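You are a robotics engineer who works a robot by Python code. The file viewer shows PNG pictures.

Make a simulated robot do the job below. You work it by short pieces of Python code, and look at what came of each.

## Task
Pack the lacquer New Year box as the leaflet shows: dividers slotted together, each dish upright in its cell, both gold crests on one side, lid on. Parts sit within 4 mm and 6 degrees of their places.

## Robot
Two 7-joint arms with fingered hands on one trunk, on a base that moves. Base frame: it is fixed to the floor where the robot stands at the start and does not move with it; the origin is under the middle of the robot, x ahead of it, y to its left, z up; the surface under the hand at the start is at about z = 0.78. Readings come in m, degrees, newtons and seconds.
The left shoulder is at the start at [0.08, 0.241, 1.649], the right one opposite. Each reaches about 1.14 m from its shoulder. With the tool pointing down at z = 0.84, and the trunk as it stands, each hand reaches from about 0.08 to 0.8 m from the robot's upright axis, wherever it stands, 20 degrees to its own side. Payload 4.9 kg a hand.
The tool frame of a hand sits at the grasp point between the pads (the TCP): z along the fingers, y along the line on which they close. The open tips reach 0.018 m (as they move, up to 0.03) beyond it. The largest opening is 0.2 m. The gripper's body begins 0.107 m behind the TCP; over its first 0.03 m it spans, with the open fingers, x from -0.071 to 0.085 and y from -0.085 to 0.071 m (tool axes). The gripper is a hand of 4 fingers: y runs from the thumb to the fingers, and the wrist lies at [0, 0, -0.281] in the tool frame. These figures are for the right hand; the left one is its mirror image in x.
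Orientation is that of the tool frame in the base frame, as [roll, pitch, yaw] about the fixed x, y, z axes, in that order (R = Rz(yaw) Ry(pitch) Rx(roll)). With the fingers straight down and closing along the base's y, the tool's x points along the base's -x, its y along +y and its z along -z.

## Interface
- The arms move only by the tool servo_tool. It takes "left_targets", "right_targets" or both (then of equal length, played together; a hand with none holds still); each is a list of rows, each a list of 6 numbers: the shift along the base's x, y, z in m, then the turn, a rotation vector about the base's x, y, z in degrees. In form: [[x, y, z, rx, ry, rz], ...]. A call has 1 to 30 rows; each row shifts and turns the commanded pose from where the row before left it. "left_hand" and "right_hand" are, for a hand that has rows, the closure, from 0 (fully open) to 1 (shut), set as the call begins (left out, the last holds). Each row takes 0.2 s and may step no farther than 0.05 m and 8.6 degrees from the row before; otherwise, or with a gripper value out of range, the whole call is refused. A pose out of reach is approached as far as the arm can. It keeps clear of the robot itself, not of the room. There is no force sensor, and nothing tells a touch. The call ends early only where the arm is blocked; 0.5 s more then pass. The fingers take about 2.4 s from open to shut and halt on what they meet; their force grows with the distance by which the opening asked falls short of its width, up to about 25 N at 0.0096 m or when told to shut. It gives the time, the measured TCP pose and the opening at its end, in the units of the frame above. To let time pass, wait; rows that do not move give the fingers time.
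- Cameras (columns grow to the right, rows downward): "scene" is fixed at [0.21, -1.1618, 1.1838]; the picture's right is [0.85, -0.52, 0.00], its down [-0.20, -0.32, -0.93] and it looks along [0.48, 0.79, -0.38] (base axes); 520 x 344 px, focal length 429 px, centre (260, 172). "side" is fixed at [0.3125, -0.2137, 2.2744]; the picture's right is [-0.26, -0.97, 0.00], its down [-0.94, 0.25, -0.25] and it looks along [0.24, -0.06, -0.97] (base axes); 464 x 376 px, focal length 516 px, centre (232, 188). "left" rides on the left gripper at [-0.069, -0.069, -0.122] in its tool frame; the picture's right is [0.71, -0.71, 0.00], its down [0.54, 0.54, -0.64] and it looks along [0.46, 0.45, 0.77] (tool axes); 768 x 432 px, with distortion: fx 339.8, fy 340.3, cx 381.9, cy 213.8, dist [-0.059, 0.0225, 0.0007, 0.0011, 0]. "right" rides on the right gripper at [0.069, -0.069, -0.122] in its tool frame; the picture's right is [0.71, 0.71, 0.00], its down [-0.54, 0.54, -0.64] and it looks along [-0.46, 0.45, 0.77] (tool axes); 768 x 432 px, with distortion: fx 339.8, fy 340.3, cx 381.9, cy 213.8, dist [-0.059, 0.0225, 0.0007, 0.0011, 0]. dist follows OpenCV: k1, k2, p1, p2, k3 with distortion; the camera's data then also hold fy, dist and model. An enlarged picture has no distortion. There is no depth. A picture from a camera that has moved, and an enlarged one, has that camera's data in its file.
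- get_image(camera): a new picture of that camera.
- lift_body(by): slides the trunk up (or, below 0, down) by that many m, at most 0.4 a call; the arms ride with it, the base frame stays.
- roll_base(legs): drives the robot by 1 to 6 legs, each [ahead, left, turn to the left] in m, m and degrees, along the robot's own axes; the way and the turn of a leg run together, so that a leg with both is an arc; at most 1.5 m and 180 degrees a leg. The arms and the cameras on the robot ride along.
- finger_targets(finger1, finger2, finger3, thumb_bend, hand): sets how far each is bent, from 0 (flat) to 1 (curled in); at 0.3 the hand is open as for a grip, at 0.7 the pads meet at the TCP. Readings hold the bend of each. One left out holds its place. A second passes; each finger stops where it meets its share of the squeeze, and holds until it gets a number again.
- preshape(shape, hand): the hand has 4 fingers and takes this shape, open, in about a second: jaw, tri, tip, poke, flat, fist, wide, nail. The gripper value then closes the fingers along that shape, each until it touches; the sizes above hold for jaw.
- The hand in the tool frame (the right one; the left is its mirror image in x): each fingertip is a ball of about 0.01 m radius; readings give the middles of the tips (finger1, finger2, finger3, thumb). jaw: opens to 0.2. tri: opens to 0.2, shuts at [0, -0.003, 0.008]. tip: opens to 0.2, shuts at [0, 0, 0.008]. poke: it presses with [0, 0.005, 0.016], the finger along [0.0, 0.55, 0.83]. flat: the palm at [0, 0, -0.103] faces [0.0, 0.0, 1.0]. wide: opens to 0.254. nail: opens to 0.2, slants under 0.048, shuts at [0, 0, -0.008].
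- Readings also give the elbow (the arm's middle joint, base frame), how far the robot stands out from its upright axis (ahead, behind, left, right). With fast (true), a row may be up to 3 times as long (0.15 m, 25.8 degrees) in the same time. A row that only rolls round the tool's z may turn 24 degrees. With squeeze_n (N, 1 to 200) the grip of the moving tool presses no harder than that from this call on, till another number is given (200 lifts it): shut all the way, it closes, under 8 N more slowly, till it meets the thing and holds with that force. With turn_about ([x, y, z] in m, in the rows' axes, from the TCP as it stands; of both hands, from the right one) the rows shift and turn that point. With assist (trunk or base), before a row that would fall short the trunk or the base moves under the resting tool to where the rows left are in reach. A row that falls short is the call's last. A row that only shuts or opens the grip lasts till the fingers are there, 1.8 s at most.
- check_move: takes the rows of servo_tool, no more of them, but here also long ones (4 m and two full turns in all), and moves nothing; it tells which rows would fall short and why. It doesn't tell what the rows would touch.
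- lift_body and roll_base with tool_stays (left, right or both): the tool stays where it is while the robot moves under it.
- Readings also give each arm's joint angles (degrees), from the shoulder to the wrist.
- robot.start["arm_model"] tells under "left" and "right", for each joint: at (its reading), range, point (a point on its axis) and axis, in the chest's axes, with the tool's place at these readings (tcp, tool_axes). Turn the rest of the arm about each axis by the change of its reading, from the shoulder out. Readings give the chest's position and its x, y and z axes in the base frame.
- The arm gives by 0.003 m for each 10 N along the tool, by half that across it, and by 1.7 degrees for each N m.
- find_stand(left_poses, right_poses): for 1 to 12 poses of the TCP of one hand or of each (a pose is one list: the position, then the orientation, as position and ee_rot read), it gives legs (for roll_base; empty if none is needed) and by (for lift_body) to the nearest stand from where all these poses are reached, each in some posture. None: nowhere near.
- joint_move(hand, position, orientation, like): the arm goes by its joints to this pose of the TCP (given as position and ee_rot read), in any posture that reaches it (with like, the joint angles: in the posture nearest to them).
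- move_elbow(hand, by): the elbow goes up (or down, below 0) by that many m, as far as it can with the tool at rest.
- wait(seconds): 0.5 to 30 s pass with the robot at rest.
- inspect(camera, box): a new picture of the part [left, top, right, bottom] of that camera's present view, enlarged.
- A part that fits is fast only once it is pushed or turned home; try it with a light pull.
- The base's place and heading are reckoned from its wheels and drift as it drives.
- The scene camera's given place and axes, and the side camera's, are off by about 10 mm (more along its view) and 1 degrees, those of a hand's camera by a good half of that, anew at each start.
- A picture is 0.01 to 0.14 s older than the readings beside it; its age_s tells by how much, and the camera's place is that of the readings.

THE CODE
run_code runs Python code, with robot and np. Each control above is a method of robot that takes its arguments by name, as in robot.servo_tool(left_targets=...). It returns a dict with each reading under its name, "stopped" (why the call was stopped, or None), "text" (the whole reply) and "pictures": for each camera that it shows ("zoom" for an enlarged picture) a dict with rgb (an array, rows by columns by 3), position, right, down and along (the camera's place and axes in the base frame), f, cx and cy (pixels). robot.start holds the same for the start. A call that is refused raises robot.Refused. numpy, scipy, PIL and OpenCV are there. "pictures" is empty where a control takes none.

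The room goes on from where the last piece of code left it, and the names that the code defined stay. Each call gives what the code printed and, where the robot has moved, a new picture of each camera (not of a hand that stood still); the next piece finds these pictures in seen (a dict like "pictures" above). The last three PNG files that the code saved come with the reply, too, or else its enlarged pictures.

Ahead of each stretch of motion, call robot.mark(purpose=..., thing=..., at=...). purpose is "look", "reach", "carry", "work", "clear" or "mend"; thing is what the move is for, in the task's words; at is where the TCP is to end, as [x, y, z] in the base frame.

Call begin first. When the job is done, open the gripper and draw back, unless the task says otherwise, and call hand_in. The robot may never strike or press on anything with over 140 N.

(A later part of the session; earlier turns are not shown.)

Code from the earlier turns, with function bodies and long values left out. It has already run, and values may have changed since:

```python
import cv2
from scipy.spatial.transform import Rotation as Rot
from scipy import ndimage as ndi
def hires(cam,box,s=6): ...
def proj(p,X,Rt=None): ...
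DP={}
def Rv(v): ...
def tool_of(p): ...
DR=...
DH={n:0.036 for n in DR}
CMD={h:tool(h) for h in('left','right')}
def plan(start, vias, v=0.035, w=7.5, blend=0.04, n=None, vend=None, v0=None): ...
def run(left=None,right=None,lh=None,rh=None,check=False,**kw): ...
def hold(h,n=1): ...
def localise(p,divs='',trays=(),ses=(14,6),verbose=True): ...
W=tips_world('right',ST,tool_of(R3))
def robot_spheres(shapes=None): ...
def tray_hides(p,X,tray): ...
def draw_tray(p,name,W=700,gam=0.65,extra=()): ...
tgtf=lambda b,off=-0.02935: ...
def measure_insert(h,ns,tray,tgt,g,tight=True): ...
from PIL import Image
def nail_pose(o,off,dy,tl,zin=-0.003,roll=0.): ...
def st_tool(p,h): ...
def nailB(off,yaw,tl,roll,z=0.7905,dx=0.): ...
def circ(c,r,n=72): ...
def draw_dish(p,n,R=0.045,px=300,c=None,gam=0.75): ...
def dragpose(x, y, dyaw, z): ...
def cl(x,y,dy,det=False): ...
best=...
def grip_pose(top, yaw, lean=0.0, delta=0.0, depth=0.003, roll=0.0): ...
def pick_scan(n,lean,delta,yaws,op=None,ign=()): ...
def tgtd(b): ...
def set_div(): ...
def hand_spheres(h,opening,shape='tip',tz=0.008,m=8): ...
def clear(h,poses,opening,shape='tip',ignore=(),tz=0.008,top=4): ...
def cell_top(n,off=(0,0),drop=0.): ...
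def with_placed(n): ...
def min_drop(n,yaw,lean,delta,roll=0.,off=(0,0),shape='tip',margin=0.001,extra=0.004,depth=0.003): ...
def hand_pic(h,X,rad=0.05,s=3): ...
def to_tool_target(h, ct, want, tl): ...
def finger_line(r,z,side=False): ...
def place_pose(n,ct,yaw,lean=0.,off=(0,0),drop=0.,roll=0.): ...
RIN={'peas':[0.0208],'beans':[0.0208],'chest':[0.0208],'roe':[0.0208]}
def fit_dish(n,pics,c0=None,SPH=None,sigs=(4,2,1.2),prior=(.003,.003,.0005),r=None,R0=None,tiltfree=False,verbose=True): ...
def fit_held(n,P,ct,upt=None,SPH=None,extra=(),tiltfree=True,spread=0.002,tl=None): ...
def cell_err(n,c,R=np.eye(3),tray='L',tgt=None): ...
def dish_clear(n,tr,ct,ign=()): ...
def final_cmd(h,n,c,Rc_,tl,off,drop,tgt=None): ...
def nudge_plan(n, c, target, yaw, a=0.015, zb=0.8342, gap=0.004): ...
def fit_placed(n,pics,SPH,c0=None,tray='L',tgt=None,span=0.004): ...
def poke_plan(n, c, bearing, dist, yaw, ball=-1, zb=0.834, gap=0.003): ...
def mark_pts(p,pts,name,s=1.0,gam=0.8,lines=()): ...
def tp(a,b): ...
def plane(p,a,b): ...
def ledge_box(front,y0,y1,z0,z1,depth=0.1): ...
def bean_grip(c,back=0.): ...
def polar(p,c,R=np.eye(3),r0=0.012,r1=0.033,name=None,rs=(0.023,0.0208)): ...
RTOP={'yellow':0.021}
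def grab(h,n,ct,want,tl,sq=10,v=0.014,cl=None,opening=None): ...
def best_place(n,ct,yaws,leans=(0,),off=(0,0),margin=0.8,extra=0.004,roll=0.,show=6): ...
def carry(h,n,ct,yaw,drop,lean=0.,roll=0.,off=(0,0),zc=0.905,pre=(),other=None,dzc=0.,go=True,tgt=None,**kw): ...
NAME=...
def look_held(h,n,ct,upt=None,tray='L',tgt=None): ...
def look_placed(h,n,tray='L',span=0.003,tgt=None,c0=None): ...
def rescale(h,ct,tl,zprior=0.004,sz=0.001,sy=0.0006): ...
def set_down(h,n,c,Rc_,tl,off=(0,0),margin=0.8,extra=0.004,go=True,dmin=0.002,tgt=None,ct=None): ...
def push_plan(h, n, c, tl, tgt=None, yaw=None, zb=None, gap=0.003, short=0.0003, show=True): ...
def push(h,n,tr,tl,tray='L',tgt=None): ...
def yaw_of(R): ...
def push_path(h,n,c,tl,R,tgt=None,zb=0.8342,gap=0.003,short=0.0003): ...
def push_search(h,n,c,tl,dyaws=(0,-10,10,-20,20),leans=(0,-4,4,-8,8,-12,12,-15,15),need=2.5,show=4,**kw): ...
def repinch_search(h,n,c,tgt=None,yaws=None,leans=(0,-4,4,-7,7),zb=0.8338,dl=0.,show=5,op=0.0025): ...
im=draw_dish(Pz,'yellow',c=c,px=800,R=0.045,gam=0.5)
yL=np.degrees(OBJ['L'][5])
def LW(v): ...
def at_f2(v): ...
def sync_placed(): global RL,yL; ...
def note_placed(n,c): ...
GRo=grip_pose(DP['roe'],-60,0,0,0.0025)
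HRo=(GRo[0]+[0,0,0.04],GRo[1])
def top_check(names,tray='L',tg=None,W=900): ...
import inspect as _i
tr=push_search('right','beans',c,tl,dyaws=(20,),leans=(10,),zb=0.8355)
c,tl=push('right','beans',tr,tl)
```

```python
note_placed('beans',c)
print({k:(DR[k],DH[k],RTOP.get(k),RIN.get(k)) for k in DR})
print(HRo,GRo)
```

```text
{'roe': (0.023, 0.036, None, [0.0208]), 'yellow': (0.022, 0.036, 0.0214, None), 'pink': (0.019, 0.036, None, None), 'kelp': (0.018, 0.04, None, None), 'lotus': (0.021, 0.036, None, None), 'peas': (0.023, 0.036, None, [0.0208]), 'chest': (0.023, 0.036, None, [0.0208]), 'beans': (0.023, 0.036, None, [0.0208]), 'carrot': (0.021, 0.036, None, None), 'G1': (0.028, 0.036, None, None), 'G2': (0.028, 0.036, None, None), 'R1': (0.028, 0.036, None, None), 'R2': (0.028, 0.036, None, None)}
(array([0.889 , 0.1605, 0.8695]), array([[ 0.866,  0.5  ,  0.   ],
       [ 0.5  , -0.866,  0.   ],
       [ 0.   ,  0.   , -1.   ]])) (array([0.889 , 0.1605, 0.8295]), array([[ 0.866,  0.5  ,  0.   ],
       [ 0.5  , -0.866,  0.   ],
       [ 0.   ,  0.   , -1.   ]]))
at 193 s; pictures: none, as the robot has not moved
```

```python
print(yL)
ct0=np.array([0,0,0.0045])
print('lotus'); o=best_place('lotus',ct0,[yL+a for a in (-40,-35,-30,-25,-20,-15,15,20,25,30,35,40,90,-90)]+[yL+90+a for a in (-40,-30,-25,-20,-15,-10,0,10,15,20,25,30)]+[yL-90+a for a in (-40,-30,-25,-20,-15,-10,0,10,15,20,25,30)],leans=(-8,-4,0,4,8),show=14)
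print(pick_scan('lotus',0,0,range(-90,91,10)))
for y in (-30,-20,-10):
  for roll in (-5,0,5):
    for ln in (-5,0,5):
        P=grip_pose(DP['lotus'],y,ln,0,roll=roll); print(y,roll,ln,clear('right',[(P[0]+[0,0,z],P[1]) for z in(0,0.02,0.04,0.07)],0.054,'tip',ignore=('lotus',),top=2))
```

```text
-13.661557004153165
lotus
(11, np.float64(101.3), 8, [('L', 0.9, 'f1', 0), ('peas', 1.1, 'f3', 0)], [('L', 2.1, 'f1', 0)])
(11, np.float64(-78.7), -8, [('L', 0.9, 'f3', 0), ('peas', 1.1, 'f1', 0)], [('L', 2.1, 'f3', 0)])
(12, np.float64(96.3), -8, [('peas', 0.8, 'f3', 0), ('L', 2.1, 'f1', 0)], [('peas', 2.8, 'f3', 0)])
(12, np.float64(-83.7), 8, [('peas', 0.8, 'f1', 0), ('L', 2.1, 'f3', 0)], [('peas', 2.8, 'f1', 0)])
(13, np.float64(96.3), -4, [('peas', 1.4, 'f3', 0), ('L', 3.0, 'f1', 0)], [('peas', 3.3, 'f3', 0)])
(13, np.float64(-83.7), 4, [('peas', 1.4, 'f1', 0), ('L', 3.0, 'f3', 0)], [('peas', 3.3, 'f1', 0)])
(13, np.float64(96.3), 0, [('peas', 1.3, 'f3', 0), ('L', 3.4, 'f1', 0)], [('peas', 3.2, 'f3', 0)])
(13, np.float64(-83.7), 0, [('peas', 1.3, 'f1', 0), ('L', 3.4, 'f3', 0)], [('peas', 3.2, 'f1', 0)])
(13, np.float64(56.3), -8, [('peas', 1.2, 'f3', 0), ('L', 2.4, 'f3', 0)], [('peas', 3.0, 'f3', 0)])
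(13, np.float64(56.3), -4, [('peas', 1.2, 'f3', 0), ('L', 3.0, 'f3', 0)], [('peas', 3.1, 'f3', 0)])
(13, np.float64(-123.7), 4, [('peas', 1.2, 'f1', 0), ('L', 3.0, 'f1', 0)], [('peas', 3.1, 'f1', 0)])
(13, np.float64(-123.7), 8, [('peas', 1.2, 'f1', 0), ('L', 2.4, 'f1', 0)], [('peas', 3.0, 'f1', 0)])
(13, np.float64(96.3), 4, [('L', 1.0, 'f2', 0), ('peas', 1.2, 'f3', 0)], [('in1', 2.3, 'f2', 0)])
(13, np.float64(-83.7), -4, [('L', 1.0, 'f0', 0), ('peas', 1.2, 'f1', 0)], [('in1', 2.3, 'f0', 0)])
[(-90, -34.0, 'ledge'), (-80, -34.0, 'ledge'), (-70, -34.0, 'ledge'), (-60, -34.0, 'ledge'), (-50, -34.0, 'ledge'), (-40, -20.2, 'ledge'), (-30, 1.3, 'ledge'), (-20, -1.9, 'ledge'), (-10, -3.4, 'ledge'), (0, -4.3, 'R2'), (10, -6.2, 'R2'), (20, -6.0, 'R2'), (30, -20.2, 'ledge'), (40, -34.0, 'ledge'), (50, -34.0, 'ledge'), (60, -34.0, 'ledge'), (70, -34.0, 'ledge'), (80, -34.0, 'ledge'), (90, -34.0, 'ledge')]
-30 -5 -5 [('ledge', -6.7, 'f1', 0), ('leaflet', -6.3, 'f1', 0)]
-30 -5 0 [('ledge', -5.5, 'f1', 0), ('leaflet', -4.6, 'f1', 0)]
-30 -5 5 [('ledge', -4.3, 'f1', 0), ('leaflet', -3.1, 'f1', 0)]
-30 0 -5 [('ledge', -0.2, 'f1', 0), ('leaflet', 0.4, 'f1', 0)]
-30 0 0 [('ledge', 1.3, 'f0', 0), ('leaflet', 2.3, 'f1', 0)]
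-30 0 5 [('ledge', 2.2, 'f0', 0), ('leaflet', 4.0, 'f1', 0)]
-30 5 -5 [('ledge', 2.3, 'f0', 0), ('leaflet', 5.8, 'f0', 2)]
-30 5 0 [('ledge', 2.7, 'f0', 0), ('leaflet', 6.0, 'f0', 1)]
-30 5 5 [('ledge', 3.6, 'f0', 0), ('leaflet', 8.7, 'f0', 1)]
-20 -5 -5 [('leaflet', -9.7, 'f1', 0), ('ledge', -8.9, 'f1', 0)]
-20 -5 0 [('leaflet', -8.7, 'f1', 0), ('ledge', -8.0, 'f1', 0)]
-20 -5 5 [('leaflet', -7.8, 'f1', 0), ('ledge', -7.6, 'f1', 0)]
-20 0 -5 [('ledge', -2.8, 'f1', 0), ('leaflet', -2.7, 'f1', 0)]
-20 0 0 [('ledge', -1.9, 'f1', 0), ('leaflet', -1.5, 'f1', 0)]
-20 0 5 [('ledge', -1.2, 'f1', 0), ('leaflet', -0.5, 'f1', 0)]
-20 5 -5 [('ledge', 3.7, 'f1', 0), ('R2', 4.6, 'f3', 0)]
-20 5 0 [('R2', 4.1, 'f3', 0), ('ledge', 4.7, 'f1', 0)]
-20 5 5 [('chest', 1.1, 'f2', 0), ('R2', 3.6, 'f3', 0)]
-10 -5 -5 [('leaflet', -11.2, 'f1', 0), ('ledge', -10.4, 'f1', 0)]
-10 -5 0 [('leaflet', -10.7, 'f1', 0), ('ledge', -10.1, 'f1', 0)]
-10 -5 5 [('leaflet', -10.5, 'f1', 0), ('ledge', -9.8, 'f1', 0)]
-10 0 -5 [('leaflet', -3.9, 'f1', 0), ('ledge', -3.8, 'f1', 0)]
-10 0 0 [('ledge', -3.4, 'f1', 0), ('leaflet', -3.4, 'f1', 0)]
-10 0 5 [('chest', -9.4, 'f2', 0), ('ledge', -3.3, 'f1', 0)]
-10 5 -5 [('R2', -1.7, 'f3', 0), ('ledge', 2.7, 'f1', 0)]
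-10 5 0 [('R2', -2.1, 'f3', 0), ('chest', 2.9, 'f2', 0)]
-10 5 5 [('chest', -9.5, 'f2', 0), ('R2', -2.5, 'f3', 0)]
at 193 s; pictures: none, as the robot has not moved
```

```python
print('lotus roll5'); o=best_place('lotus',ct0,[yL-90+a for a in (-30,-25,-20,-15,15,20,25,30)]+[yL+90+a for a in (-30,-25,-20,-15)],leans=(-4,-2,0,2,4),roll=5,show=10)
keep=DP['lotus'].copy(); DP['lotus']=cell_top('lotus')
print('roe'); o=best_place('roe',ct0,[yL+a for a in range(-90,91,5)],leans=(0,),show=16)
DP['lotus']=keep
P=hand_pic('left',DP['roe'],0.06,4); SPH=robot_spheres(); tlL=tool_of(P)
cR=fit_dish('roe',[P],SPH=SPH); ctR=(cR-tlL[0])@tlL[1]; print(ctR*1000)
draw_dish(P,'roe',c=cR,px=500,R=0.055).save('z1.png')
```

```text
lotus roll5
(12, np.float64(-123.7), 4, [('in1', 0.8, 'f3', 0), ('peas', 2.8, 'f1', 0)], [('in1', 1.1, 'f3', 0)])
(12, np.float64(-118.7), 4, [('in1', 0.8, 'f3', 0), ('peas', 1.9, 'f1', 0)], [('in1', 1.1, 'f3', 0)])
(12, np.float64(-88.7), 4, [('in1', 0.8, 'f3', 0), ('peas', 1.9, 'f1', 0)], [('in1', 1.1, 'f3', 0)])
(12, np.float64(-83.7), -4, [('in1', 0.8, 'f3', 0), ('L', 1.4, 'f0', 0)], [('in1', 1.1, 'f3', 0)])
(12, np.float64(-83.7), 4, [('in1', 0.8, 'f3', 0), ('L', 1.8, 'f3', 0)], [('in1', 1.1, 'f3', 0)])
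(12, np.float64(-88.7), 2, [('in1', 0.8, 'f3', 0), ('peas', 1.9, 'f1', 0)], [('in1', 1.0, 'f3', 0)])
(12, np.float64(-128.7), -4, [('in1', 0.8, 'f3', 0), ('L', 1.5, 'f1', 0)], [('beans', -8.2, 'f0', 0)])
(13, np.float64(-123.7), 2, [('in1', 1.7, 'f3', 0), ('peas', 3.6, 'f1', 0)], [('in1', 2.1, 'f3', 0)])
(13, np.float64(-118.7), 2, [('in1', 1.7, 'f3', 0), ('peas', 2.8, 'f1', 0)], [('in1', 2.0, 'f3', 0)])
(13, np.float64(-88.7), 0, [('in1', 1.7, 'f3', 0), ('L', 2.6, 'f0', 0)], [('in1', 2.0, 'f3', 0)])
roe
(10, np.float64(51.3), 0, [('in1', 1.6, 'f1', 0), ('in2', 1.6, 'f3', 0)], [('L', 0.9, 'f2', 0)])
(10, np.float64(-78.7), 0, [('yellow', 1.3, 'f1', 0), ('in1', 1.6, 'f3', 0)], [('L', 0.9, 'f2', 0)])
(10, np.float64(-38.7), 0, [('lotus', 1.2, 'f3', 0), ('in3', 1.6, 'f3', 0)], [('L', 0.9, 'f2', 0)])
(10, np.float64(11.3), 0, [('lotus', 1.2, 'f3', 0), ('in3', 1.6, 'f3', 0)], [('L', 0.9, 'f0', 0)])
(10, np.float64(-73.7), 0, [('in1', 1.6, 'f3', 0), ('in2', 1.6, 'f1', 0)], [('L', -3.6, 'f0', 0)])
(10, np.float64(-43.7), 0, [('in3', 1.6, 'f3', 0), ('in4', 1.6, 'f1', 0)], [('L', -3.6, 'f0', 0)])
(10, np.float64(16.3), 0, [('in3', 1.6, 'f3', 0), ('in4', 1.6, 'f1', 0)], [('L', -3.6, 'f0', 0)])
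(10, np.float64(46.3), 0, [('in1', 1.6, 'f1', 0), ('in2', 1.6, 'f3', 0)], [('L', -3.6, 'f0', 0)])
(10, np.float64(-58.7), 0, [('L', 0.9, 'f0', 0), ('in1', 2.0, 'f3', 0)], [('L', -6.9, 'f0', 0)])
(10, np.float64(31.3), 0, [('L', 0.9, 'f0', 0), ('in1', 2.0, 'f1', 0)], [('L', -6.9, 'f0', 0)])
(10, np.float64(-68.7), 0, [('in1', 1.6, 'f3', 0), ('in2', 1.6, 'f1', 0)], [('L', -9.1, 'f2', 0)])
(10, np.float64(-48.7), 0, [('in3', 1.6, 'f3', 0), ('in4', 1.6, 'f1', 0)], [('L', -9.1, 'f0', 0)])
(10, np.float64(21.3), 0, [('in3', 1.6, 'f3', 0), ('in4', 1.6, 'f1', 0)], [('L', -9.1, 'f0', 0)])
(10, np.float64(41.3), 0, [('in1', 1.6, 'f1', 0), ('in2', 1.6, 'f3', 0)], [('L', -9.1, 'f2', 0)])
(10, np.float64(-63.7), 0, [('in1', 1.6, 'f3', 0), ('in2', 1.6, 'f1', 0)], [('L', -13.9, 'f0', 0)])
(10, np.float64(-53.7), 0, [('in3', 1.6, 'f3', 0), ('in4', 1.6, 'f1', 0)], [('L', -13.9, 'f0', 0)])
roe fit [0.8895 0.1599 0.8235] moved [ 0.5 -0.6 -0.5 -0.   0. ] vis [80]
[ 0.8818  3.2099 45.7545]
at 193 s; pictures: z1.png
```

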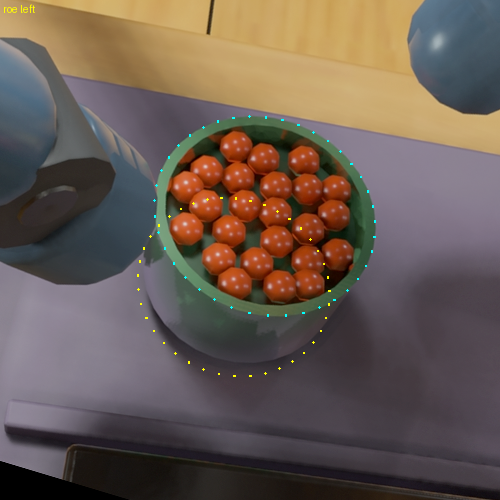

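```python
p0,R0c=CMD['right']
GL=grip_pose(DP['lotus'],-22,0,0,depth=0.0035,roll=5); HL=(GL[0]+[0,0,0.04],GL[1])
up=(p0+[-0.001,0.0015,0.022],R0c)
tr1=plan(CMD['right'],[up],v=0.02,vend=0.012)
tr2=plan(up,[(p0+[0.03,-0.02,0.06],R0c),(HL[0]+[-0.03,0.01,0.03],HL[1]),HL],v=0.04,blend=0.03,v0=0.012)
print(len(tr1),len(tr2),clear('right',tr1,0.0,'tip',ignore=('beans',)),clear('right',tr2,0.054,'tip'),clear('right',[GL,HL],0.054,'tip',ignore=('lotus',)))
wantR=np.array([0,0,0.0045])
tgL=to_tool_target('left',ctR,wantR,tlL); trL=plan(CMD['left'],[tgL],v=0.012,vend=0.002)
print(len(trL),clear('left',trL,0.056,'tip',ignore=('roe',)))
r=run(right=tr1+tr2,left=trL,check=True)
```

```text
2 15 [('in4', 9.0, 'f3', 0), ('in2', 9.3, 'f1', 0), ('yellow', 10.5, 'f3', 0), ('R1', 11.3, 'f2', 0)] [('L', 18.8, 'f3', 0), ('ledge', 23.8, 'f1', 14), ('lotus', 26.1, 'f3', 14), ('leaflet', 26.2, 'f1', 14)] [('ledge', 5.0, 'f1', 0), ('R2', 5.4, 'f3', 0), ('leaflet', 6.3, 'f1', 0), ('chest', 9.7, 'f2', 0)]
5 [('lid', 16.9, 'f2', 4), ('mat', 21.4, 'f1', 4), ('rail_d', 80.7, 'f2', 4), ('ledge', 93.6, 'f1', 4)]
every row is in reach
left fingertips at the last pose, as now bent (base frame): [[0.764, 0.086, 0.841], [0.909, 0.127, 0.819], [1.017, 0.232, 0.84], [0.872, 0.191, 0.819]]
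right fingertips at the last pose, as now bent (base frame): [[0.904, -0.22, 0.874], [0.862, -0.349, 0.862], [0.802, -0.473, 0.876], [0.85, -0.344, 0.862]]
at 193 s; pictures: scene, side
```

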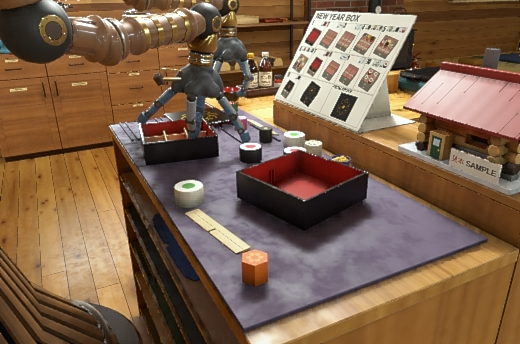

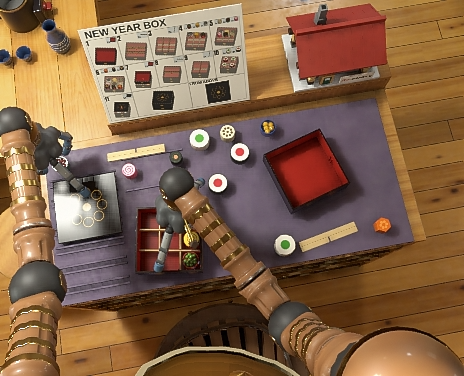

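```python
robot.mark(purpose='reach',thing=NAME['lotus'],at=GL[0].tolist())
run(right=tr1)
trL=plan(CMD['left'],[tgL],v=0.008,vend=0.002)
run(right=tr2,left=trL,rh=1-0.054/0.2)
SPH=robot_spheres()
P=hand_pic('right',DP['lotus'],0.06,4); tl=tool_of(P)
c=fit_dish('lotus',[P],SPH=SPH); ct=(c-tl[0])@tl[1]; print(ct*1000)
A=draw_dish(P,'lotus',c=c,px=500,R=0.055); A.save('z1.png'); polar(P,c,rs=[DR['lotus']]).save('z2.png')
PL_=hand_pic('left',DP['roe'],0.06,4); tlL=tool_of(PL_)
cR=fit_dish('roe',[PL_],c0=tlL[0]+tlL[1]@wantR,SPH=SPH,prior=(.002,.002,.001)); ctR=(cR-tlL[0])@tlL[1]; print(ctR*1000)
draw_dish(PL_,'roe',c=cR,px=500,R=0.055).save('z3.png')
```

```text
right t=193.7 [ 0.6118 -0.1425  0.8649] err mm [-0.  -1.6  1.4] deg [-0.08  0.03 -0.01] open 0.0002 q [-24.8, 6.9, 0.9, 90.7, 8.8, -101.9, -26.1] chest z 1.5695
   tips [[0.1221, 0.0003, 0.0053], [0.0, 0.0083, 0.0082], [-0.1169, -0.0002, 0.0064], [0.0003, -0.0048, 0.0073]] [0.2, 0.7, 0.25, 0.7]
left t=197.7 [0.8918 0.1584 0.8285] err mm [0.4 0.2 0.2] deg [ 0.01 -0.11  0.  ] open 0.0558 q [7.7, 39.7, -8.5, 36.8, 5.5, -75.9, -62.4] chest z 1.5697
   tips [[-0.1465, -0.0008, -0.0135], [-0.0005, 0.0369, 0.0078], [0.146, 0.001, -0.0131], [0.0, -0.0377, 0.0081]] [0.0, 0.59, 0.0, 0.59]
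right t=197.7 [ 0.8532 -0.3465  0.8703] err mm [-0.1 -1.2  1.8] deg [-0.49  0.04  0.19] open 0.0528 q [-14.6, 26.7, 17.4, 65.3, -9.9, -85.9, 20.8] chest z 1.5697
   tips [[0.1459, 0.0001, -0.0122], [0.0001, 0.0374, 0.01], [-0.1429, -0.0001, -0.0107], [0.0002, -0.0368, 0.0072]] [0.0, 0.59, 0.0, 0.59]
lotus fit [ 0.8528 -0.3468  0.8248] moved [-1.1 -1.2  0.8  0.   0. ] vis [77]
[ 0.023  -4.3286 45.2583]
roe fit [0.8924 0.1579 0.8234] moved [ 0.6 -0.5 -0.6 -0.  -0. ] vis [90]
[0.2599 0.7179 5.0547]
at 198 s; pictures: scene, right, left, side, z1.png, z2.png, z3.png
```

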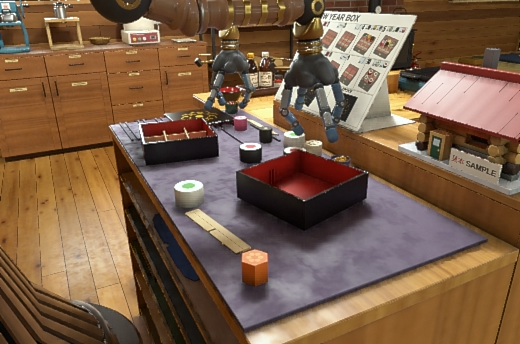

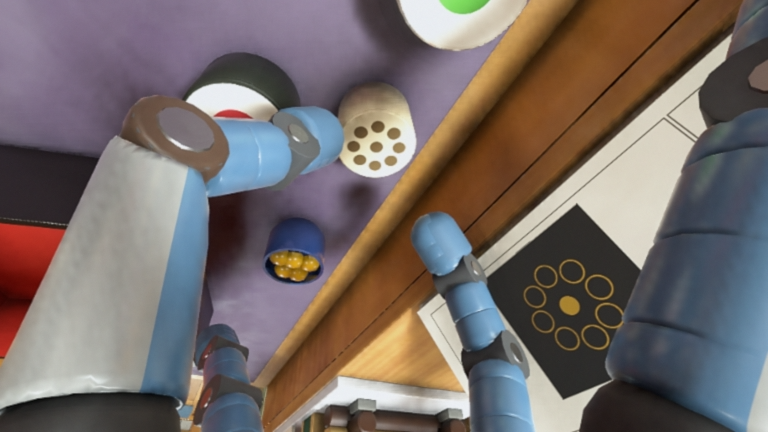

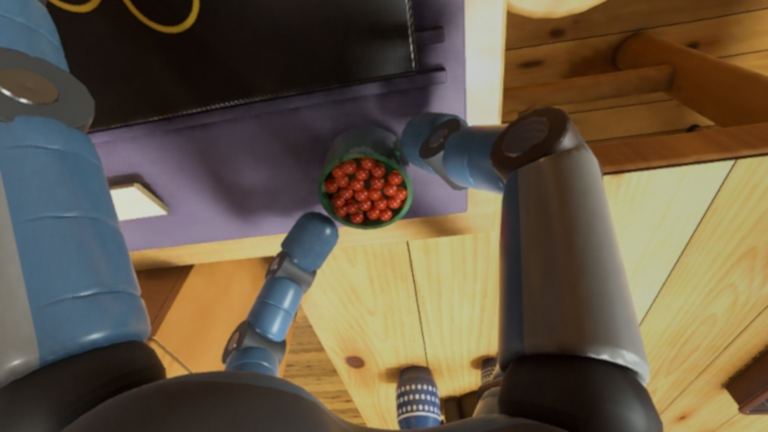

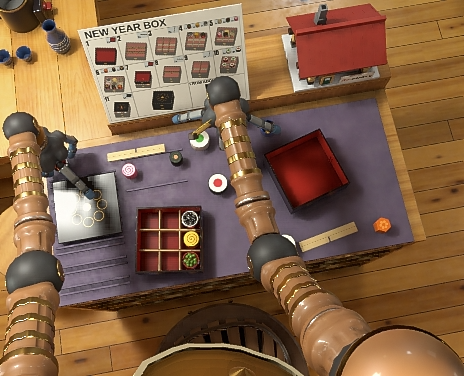

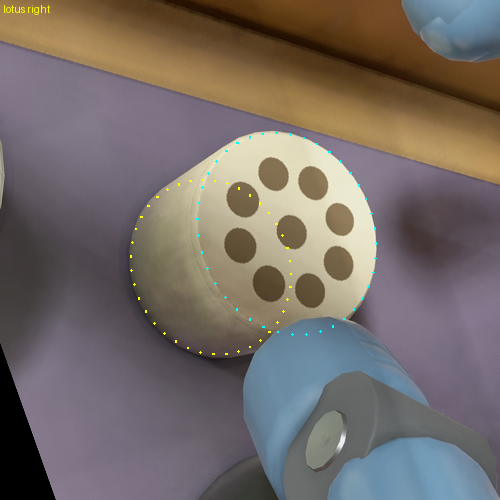

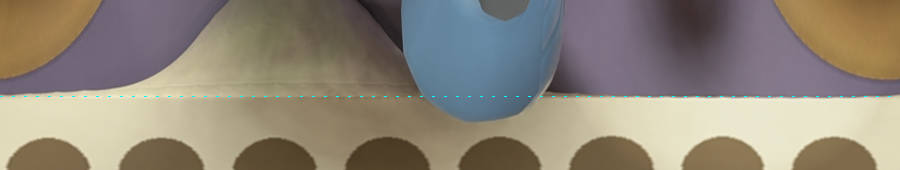

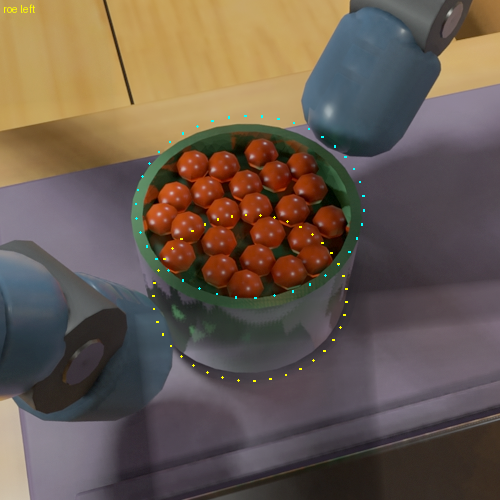

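```python
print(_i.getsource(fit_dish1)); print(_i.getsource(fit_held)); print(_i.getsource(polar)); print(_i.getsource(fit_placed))
best=[]
for r in (0.021,0.0215,0.022):
    c_=fit_dish('lotus',[P],c0=c+[-0.0003,0,0],SPH=SPH,r=r); print(r,((c_-tl[0])@tl[1]*1000).round(1))
    best.append(polar(P,c_,rs=[r]))
W=best[0].size[0]; im=Image.new('RGB',(W,sum(b.size[1] for b in best)))
y=0
for b in best: im.paste(b,(0,y)); y+=b.size[1]
im.save('z1.png')
polar(PL_,cR,rs=[0.023,0.0208]).save('z2.png')
```

```text
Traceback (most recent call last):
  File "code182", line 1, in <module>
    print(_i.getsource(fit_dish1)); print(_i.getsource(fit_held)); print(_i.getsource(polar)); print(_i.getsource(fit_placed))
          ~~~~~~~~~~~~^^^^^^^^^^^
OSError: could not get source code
at 198 s; pictures: none, as the robot has not moved
```

```python
def stack(ims,name):
    W=max(b.size[0] for b in ims); im=Image.new('RGB',(W,sum(b.size[1] for b in ims))); y=0
    for b in ims: im.paste(b,(0,y)); y+=b.size[1]
    im.save(name)
best=[]
for r in (0.021,0.0215,0.022):
    c_=fit_dish('lotus',[P],c0=c+[-0.0003,0,0],SPH=SPH,r=r); print(r,((c_-tl[0])@tl[1]*1000).round(1))
    best.append(polar(P,c_,rs=[r]))
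stack(best,'z1.png')
polar(PL_,cR,rs=[0.023,0.0208]).save('z2.png')
```

```text
(n, pics, c0=None, SPH=None, sigs=(4, 2, 1.2), prior=(0.003, 0.003, 0.0005), r=None, R0=None, tiltfree=False, verbose=True)
lotus fit [ 0.8528 -0.3467  0.8249] moved [ 0.3  0.1  0.1 -0.   0. ] vis [75]
0.021 [ 0.1 -4.3 45.1]
lotus fit [ 0.8525 -0.346   0.8251] moved [-0.1  0.8  0.3 -0.  -0. ] vis [75]
0.0215 [ 0.6 -4.9 44.9]
lotus fit [ 0.8523 -0.346   0.8244] moved [-0.2  0.8 -0.4  0.  -0. ] vis [74]
0.022 [ 0.5 -5.1 45.6]
at 198 s; pictures: z1.png, z2.png
```

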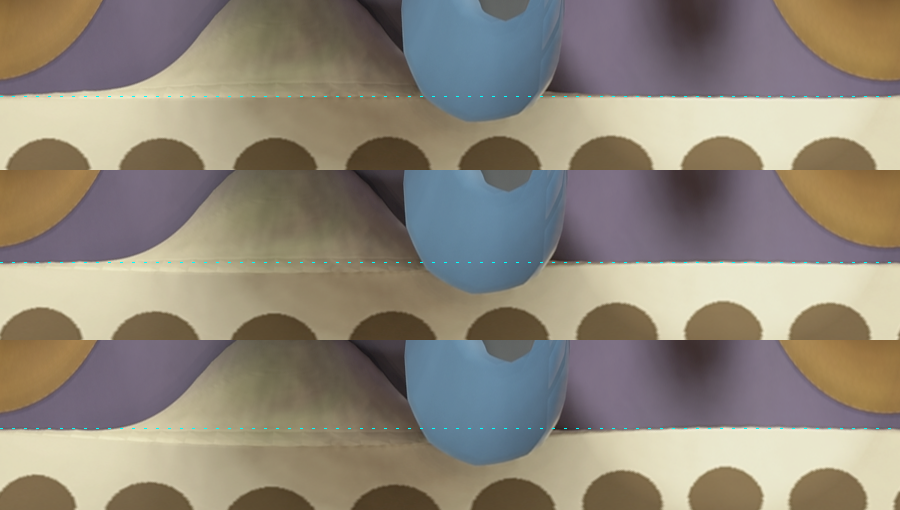

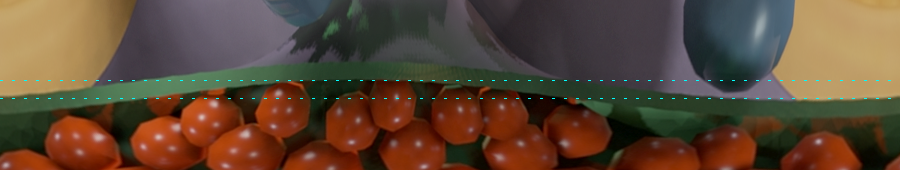

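```python
DR['lotus']=0.022; RTOP['lotus']=0.021
def fit_multi(n,P,c0,SPH,span=0.002,prior=(.003,.003,.002)):
    r=RTOP.get(n,DR[n])
    out=[fit_dish1(n,[P],c0=c0+[dx,dy,0],SPH=SPH,prior=prior,sigs=(4,2,1.2),r=r,verbose=False) for dx in(-span,0,span) for dy in(-span,0,span)]
    out.sort(key=lambda a:a[2]); print([(round(o[2]),((o[0]-c0)*1000).round(1).tolist()) for o in out[:3]]); return out[0][0]
cR=fit_multi('roe',PL_,cR,SPH); ctR=(cR-tlL[0])@tlL[1]; print(cR,ctR*1000)
polar(PL_,cR,rs=[0.023,0.0208]).save('z2.png'); draw_dish(PL_,'roe',c=cR,px=500,R=0.055).save('z3.png')
```

```text
[(-811, [-1.8, 1.4, -0.2]), (-811, [-1.8, 1.4, -0.2]), (-810, [-1.8, 1.4, -0.2])]
[0.8906 0.1593 0.8232] [-0.5879 -1.3761  5.2277]
at 198 s; pictures: z2.png, z3.png
```

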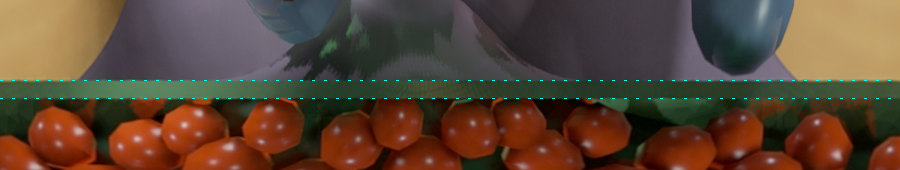

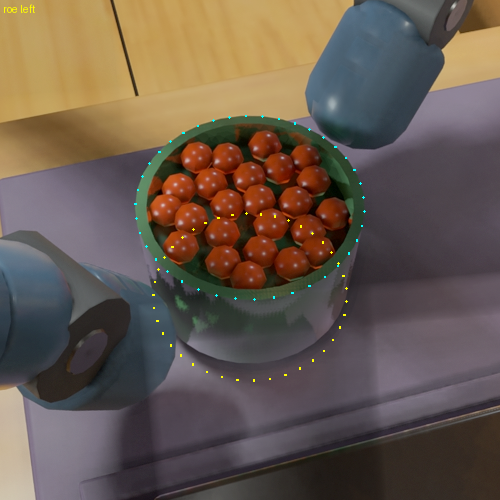

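```python
c=fit_multi('lotus',P,c,SPH,span=0.001,prior=(.003,.003,.0007)); ct=(c-tl[0])@tl[1]; print(ct*1000)
DP['lotus']=np.r_[c[:2],DP['lotus'][2]]; DP['roe']=np.r_[cR[:2],DP['roe'][2]]
want=np.array([-0.0004,0,0.0045]); wantR=np.array([0.0005,0,0.0045])
tg=to_tool_target('right',ct,want,tl); tgL=to_tool_target('left',ctR,wantR,tlL)
trr=plan(CMD['right'],[tg],v=0.014,vend=0.002); print(clear('right',trr,0.054,'tip',ignore=('lotus',)))
run(right=trr,left=plan(CMD['left'],[tgL],n=len(trr)))
SPH=robot_spheres()
P=hand_pic('right',DP['lotus'],0.06,4); tl=tool_of(P)
c=fit_multi('lotus',P,tl[0]+tl[1]@want,SPH,span=0.0015,prior=(.003,.003,.001)); ct=(c-tl[0])@tl[1]; print(ct*1000)
PL_=hand_pic('left',DP['roe'],0.06,4); tlL=tool_of(PL_)
cR=fit_multi('roe',PL_,tlL[0]+tlL[1]@wantR,SPH,span=0.0015); ctR=(cR-tlL[0])@tlL[1]; print(ctR*1000)
stack([polar(P,c,rs=[0.021],r0=0.006),polar(PL_,cR)],'z1.png'); draw_dish(P,'lotus',c=c,px=500,R=0.055).save('z2.png')
```

```text
[(-331, [-0.0, 0.1, 0.2]), (-329, [-0.0, 0.1, 0.2]), (-328, [0.0, 0.1, 0.2])]
[ 0.126  -4.3567 45.1015]
[('ledge', 5.0, 'f1', 3), ('R2', 5.2, 'f3', 3), ('leaflet', 6.4, 'f1', 3), ('chest', 9.5, 'f2', 3)]
left t=198.9 [0.8894 0.1585 0.8277] err mm [-0.4 -0.4  0.2] deg [0.11 0.04 0.04] open 0.0558 q [7.8, 39.4, -8.5, 37.2, 5.5, -76.1, -62.4] chest z 1.5697
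   tips [[-0.1465, -0.0008, -0.0135], [-0.0005, 0.0369, 0.0078], [0.146, 0.001, -0.0131], [0.0, -0.0377, 0.0081]] [0.0, 0.59, 0.0, 0.59]
right t=198.9 [ 0.8528 -0.3441  0.8282] err mm [0.1 0.8 0.6] deg [0.02 0.05 0.2 ] open 0.0528 q [-13.7, 27.5, 17.4, 58.3, -9.8, -79.8, 21.0] chest z 1.5697
   tips [[0.1459, 0.0001, -0.0122], [0.0001, 0.0374, 0.01], [-0.1429, -0.0001, -0.0107], [0.0002, -0.0368, 0.0072]] [0.0, 0.59, 0.0, 0.59]
[(-418, [-0.1, 0.3, -0.1]), (-418, [-0.1, 0.3, -0.1]), (-418, [-0.1, 0.3, -0.1])]
[-0.1854 -0.2422  4.5656]
[(-800, [-0.0, 0.3, 0.0]), (-800, [-0.0, 0.3, 0.0]), (-799, [-0.0, 0.3, 0.0])]
[ 0.6481 -0.2611  4.479 ]
at 199 s; pictures: scene, right, side, z1.png, z2.png
```

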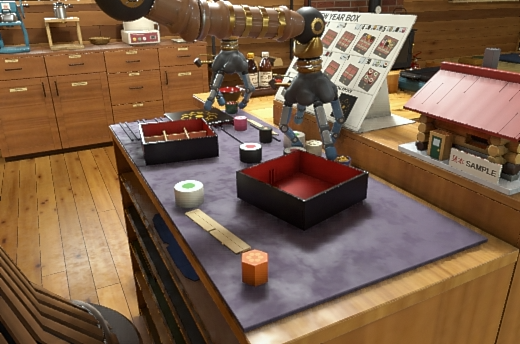

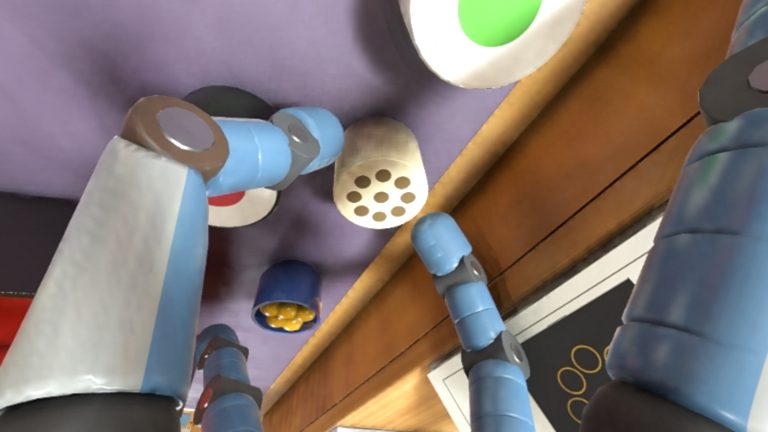

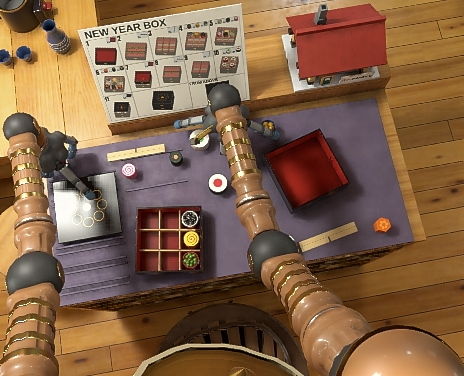

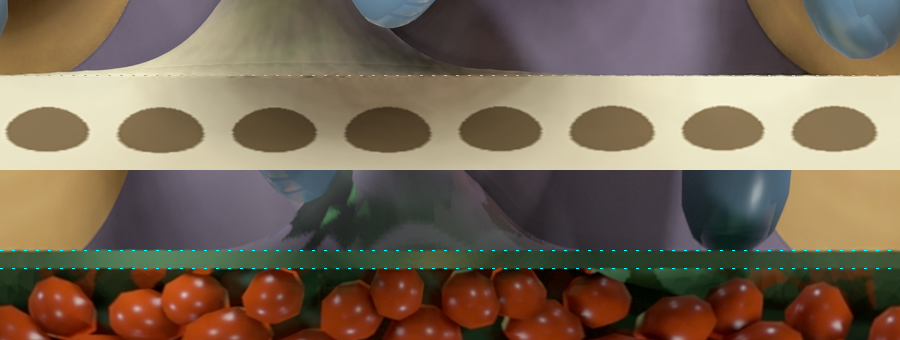

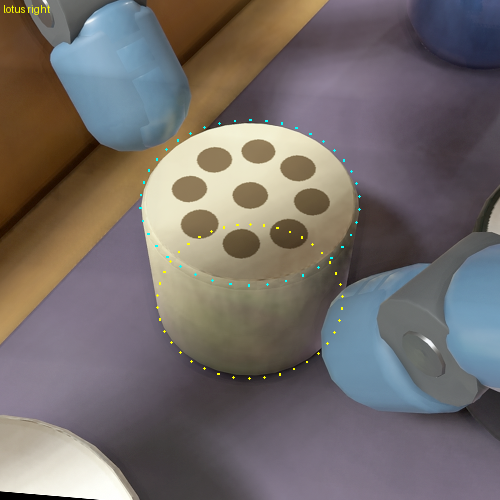

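```python
print(clear('right',[CMD['right']],0.04,'tipin',ignore=('lotus',)),clear('left',[CMD['left']],0.042,'tipin',ignore=('roe',)))
run(right=hold('right'),left=hold('left'),rh=1-(0.044-0.016)/0.2,lh=1-(0.046-0.016)/0.2,squeeze_n=10)
SPH=robot_spheres()
P=hand_pic('right',DP['lotus'],0.06,4); tl=tool_of(P)
c=fit_multi('lotus',P,tl[0]+tl[1]@ct,SPH,span=0.001,prior=(.003,.003,.001)); ct=(c-tl[0])@tl[1]; print(ct*1000); upt=np.array([0,0,1.])@tl[1]
PL_=hand_pic('left',DP['roe'],0.06,4); tlL=tool_of(PL_)
cR=fit_multi('roe',PL_,tlL[0]+tlL[1]@ctR,SPH,span=0.001); ctR=(cR-tlL[0])@tlL[1]; print(ctR*1000); uptR=np.array([0,0,1.])@tlL[1]
stack([polar(P,c,rs=[0.021],r0=0.006),polar(PL_,cR)],'z1.png')
p0,R0c=CMD['right']; pre=[(p0+[-0.001,0,0.04],R0c),(p0+[-0.03,0.012,0.08],R0c)]
tr=carry('right','lotus',ct,yL-70,0.022,roll=5,zc=0.905,pre=pre,go=False)
r=run(right=tr,check=True)
```

```text
[('chest', -3.6, 'f2', 0), ('G2', 7.0, 'f0', 0), ('R2', 7.3, 'f3', 0), ('ledge', 8.7, 'f1', 0)] [('lid', 1.6, 'f2', 0), ('mat', 20.7, 'f1', 0), ('rail_d', 90.2, 'f2', 0), ('div_e', 92.7, 'f2', 0)]
left t=200.0 [0.8881 0.159  0.8279] err mm [-1.6  0.2  0.4] deg [0.14 0.07 0.02] open 0.0423 q [7.8, 39.2, -8.6, 37.4, 5.5, -76.1, -62.4] chest z 1.5697
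   tips [[-0.1351, -0.0001, -0.0034], [0.0, 0.0298, 0.0075], [0.1357, -0.0005, -0.004], [-0.0001, -0.0288, 0.0081]] [0.13, 0.62, 0.13, 0.62]
right t=200.0 [ 0.8528 -0.344   0.8283] err mm [0.1 0.9 0.6] deg [ 0.02 -0.    0.2 ] open 0.0412 q [-13.8, 27.5, 17.4, 58.3, -9.8, -79.8, 21.0] chest z 1.5697
   tips [[0.1344, 0.0005, -0.0039], [0.0001, 0.0282, 0.0069], [-0.1335, 0.0006, -0.0041], [0.0002, -0.0296, 0.006]] [0.13, 0.63, 0.14, 0.61]
[(-408, [-1.1, 1.4, 3.1]), (-408, [-1.1, 1.4, 3.1]), (-408, [-1.1, 1.4, 3.1])]
[ 0.7212 -1.4852  1.3611]
[(-754, [-0.2, -0.3, 2.3]), (-734, [-0.2, -0.3, 2.3]), (-719, [-0.2, -0.3, 2.3])]
[ 0.3124 -0.0647  2.1377]
17 [('chest', 0.5, 'f2', 0), ('L', 4.9, 'f3', 16), ('in1', 8.3, 'f3', 16), ('peas', 9.2, 'f1', 16)] [(2.9, 'in2', 16), (5.0, 'in3', 15), (7.6, 'L', 16)]
hands 167.3
every row is in reach
right fingertips at the last pose, as now bent (base frame): [[0.657, -0.074, 0.857], [0.527, -0.118, 0.848], [0.392, -0.104, 0.857], [0.521, -0.061, 0.843]]
at 200 s; pictures: scene, right, left, side, z1.png
```

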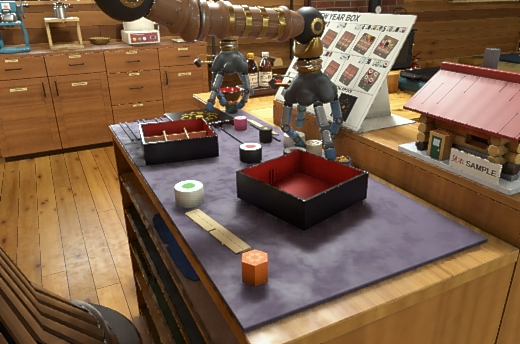

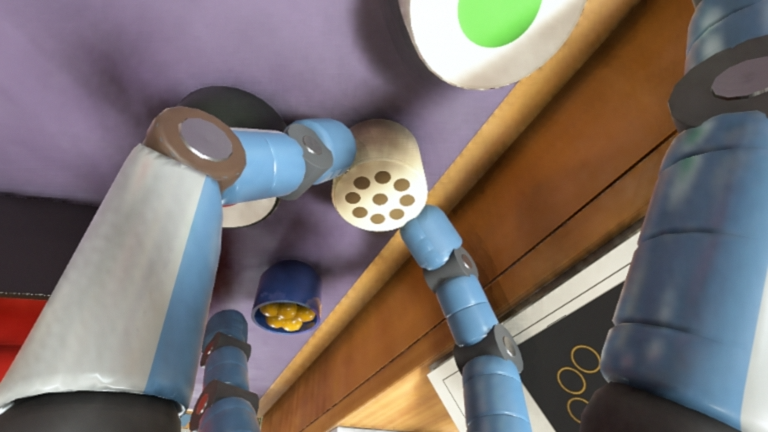

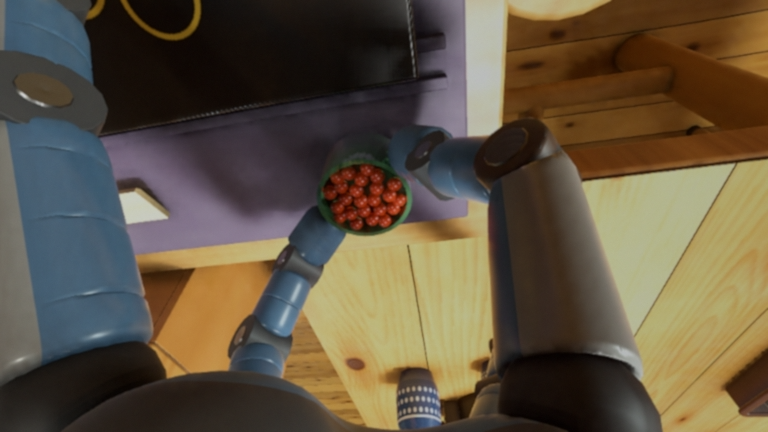

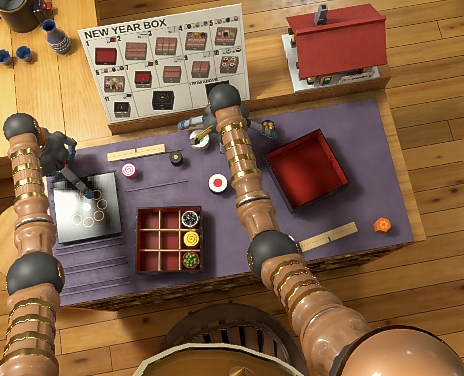

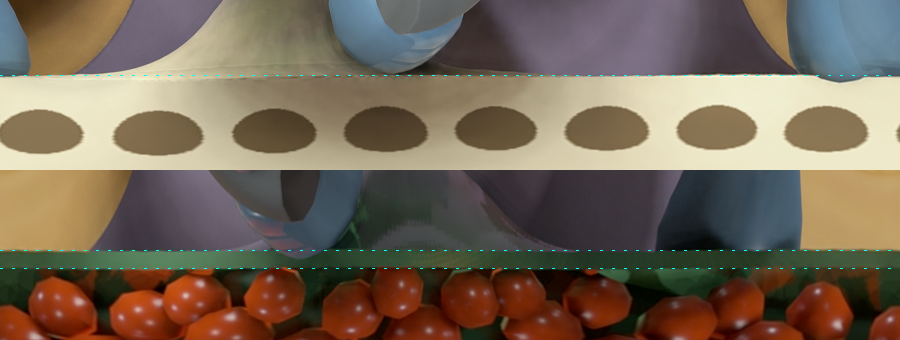

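```python
from scipy.optimize import least_squares
def lotus_pose(P,c0,R0=np.eye(3),ring=0.0124,tl=None,free=True,zfix=None):
    s=0.00015; g=np.arange(-0.019,0.019,s); X=c0+(g[None,:,None]*R0[:,0]+g[:,None,None]*R0[:,1])
    uv=proj(P,X.reshape(-1,3)).reshape(len(g),len(g),2).astype(np.float32)-.5
    im=cv2.remap(P['rgb'],uv[...,0],uv[...,1],cv2.INTER_CUBIC).astype(float); b=im[...,2]+im[...,1]
    bg=ndi.percentile_filter(b[::4,::4],85,size=21); bg=cv2.resize(bg,b.shape[::-1]); m=b<0.72*bg
    lab,nl=ndi.label(ndi.binary_opening(m,iterations=2)); pts=[]
    for k in range(1,nl+1):
        ys,xs=np.nonzero(lab==k); A=len(xs)*(s*1000)**2
        if 30<A<55 and xs.min()>0 and ys.min()>0 and xs.max()<len(g)-1 and ys.max()<len(g)-1: pts.append([g[0]+xs.mean()*s,g[0]+ys.mean()*s])
    pts=np.array(pts); U=proj(P,c0+pts@R0[:,:2].T); rr=np.linalg.norm(pts,axis=1); ang=np.arctan2(pts[:,1],pts[:,0]); out=rr>0.006
    a0=np.angle(np.exp(8j*ang[out]).mean())/8; k=np.round((ang-a0)/(np.pi/4))
    def f(d):
        R=Rv([d[3],d[4],0])@R0; a=a0+d[5]+k*np.pi/4; M=np.c_[np.cos(a),np.sin(a),0*a]*(ring*out)[:,None]
        e=(proj(P,c0+d[:3]*1e-3+M@R.T)-U).ravel()
        return np.r_[e/0.3,d[3:5]/(10 if free else 0.01),(c0[2]+d[2]*1e-3-zfix)/0.0003 if zfix else 0]
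    r=least_squares(f,np.zeros(6)); d=r.x; c=c0+d[:3]*1e-3; R=Rv([d[3],d[4],0])@R0
    print('holes',len(pts),'rms px',round(np.sqrt((r.fun[:-3]**2).mean())*.3,2),'moved',d[:5].round(1),*(('in tool',((c-tl[0])@tl[1]*1000).round(1),'up',(R[:,2]@tl[1]).round(3)) if tl else ()))
    return c,R
c,Rc_=lotus_pose(P,c,tl=tl); c,Rc_=lotus_pose(P,c,Rc_,tl=tl); print(c,Rc_[:,2])
ct=(c-tl[0])@tl[1]; upt=Rc_[:,2]@tl[1]
```

```text
holes 9 rms px 0.15 moved [ 0.4 -1.5 -1.5 -0.5 -1.5] in tool [-0.5 -0.7  2.9] up [-0.001  0.06  -0.998]
holes 9 rms px 0.15 moved [-0. -0. -0. -0.  0.] in tool [-0.5 -0.7  2.9] up [-0.001  0.06  -0.998]
[ 0.8522 -0.3443  0.8253] [-0.0253  0.0085  0.9996]
at 200 s; pictures: none, as the robot has not moved
```

```python
p0,R0c=CMD['right']; pre=[(p0+[-0.001,0,0.04],R0c),(p0+[-0.03,0.012,0.08],R0c)]
tr=carry('right','lotus',ct,yL-70,0.022,roll=5,zc=0.905,pre=pre,dzc=0.001,squeeze_n=4)
def look_lotus(ct,upt):
    P=hires('right',[110,0,660,400],3); tl=localise(P,trays=['L'],ses=(20,8,4))
    c=tl[0]+tl[1]@ct; R0=Rot.from_rotvec(np.cross([0,0,1.],tl[1]@upt)).as_matrix()
    for _ in range(2): c,R0=lotus_pose(P,c,R0,tl=tl)
    cell_err('lotus',c,R0); draw_tray(P,'L',W=800).save('z1.png'); polar(P,c,R0,rs=[0.021],r0=0.006).save('z2.png')
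    return c,R0,(c-tl[0])@tl[1],R0[:,2]@tl[1],tl
c,Rc_,ct,upt,tl=look_lotus(ct,upt)
set_down('right','lotus',c,Rc_,tl,go=False)
```

```text
17 [('chest', 0.5, 'f2', 0), ('L', 5.9, 'f3', 16), ('in1', 8.6, 'f3', 16), ('G2', 9.4, 'f0', 0)] [(2.9, 'in2', 16), (5.0, 'in3', 16), (7.6, 'L', 15)]
hands 165.9
right t=203.9 [ 0.5248 -0.0881  0.8539] err mm [ 0.5 -0.8  1.2] deg [-0.34  0.34 -0.02] open 0.0404 q [-47.8, 1.0, 4.8, 96.4, -4.3, -100.7, 126.0] chest z 1.569
   tips [[0.1259, 0.0001, 0.0015], [-0.0002, 0.0307, 0.0082], [-0.1262, -0.0004, 0.001], [-0.0003, -0.0303, 0.0075]] [0.19, 0.62, 0.19, 0.62]
dl [-0.5  0.2  0.2] [0.01 0.04 0.01] n 2 res 0.03 0.0
holes 9 rms px 0.1 moved [ 0.7 -0.5 -0.7  0.9 -0.1] in tool [ 0.1 -0.2  3.7] up [-0.005  0.076 -0.997]
holes 9 rms px 0.09 moved [-0. -0. -0.  0.  0.] in tool [ 0.1 -0.2  3.7] up [-0.004  0.076 -0.997]
lotus top off [ 0.8 -0.9 21.7] bottom off [ 0.9 -1.5 21.7]
drop 13.5 [('in1', 1.2, 'f3', 0), ('L', 2.2, 'f3', 0)] [('in1', 1.6, 'f3', 0), ('L', 3.4, 'f3', 0)] move [-0.6  1.4 -8.2]
at 204 s; pictures: scene, right, side, z1.png, z2.png
```

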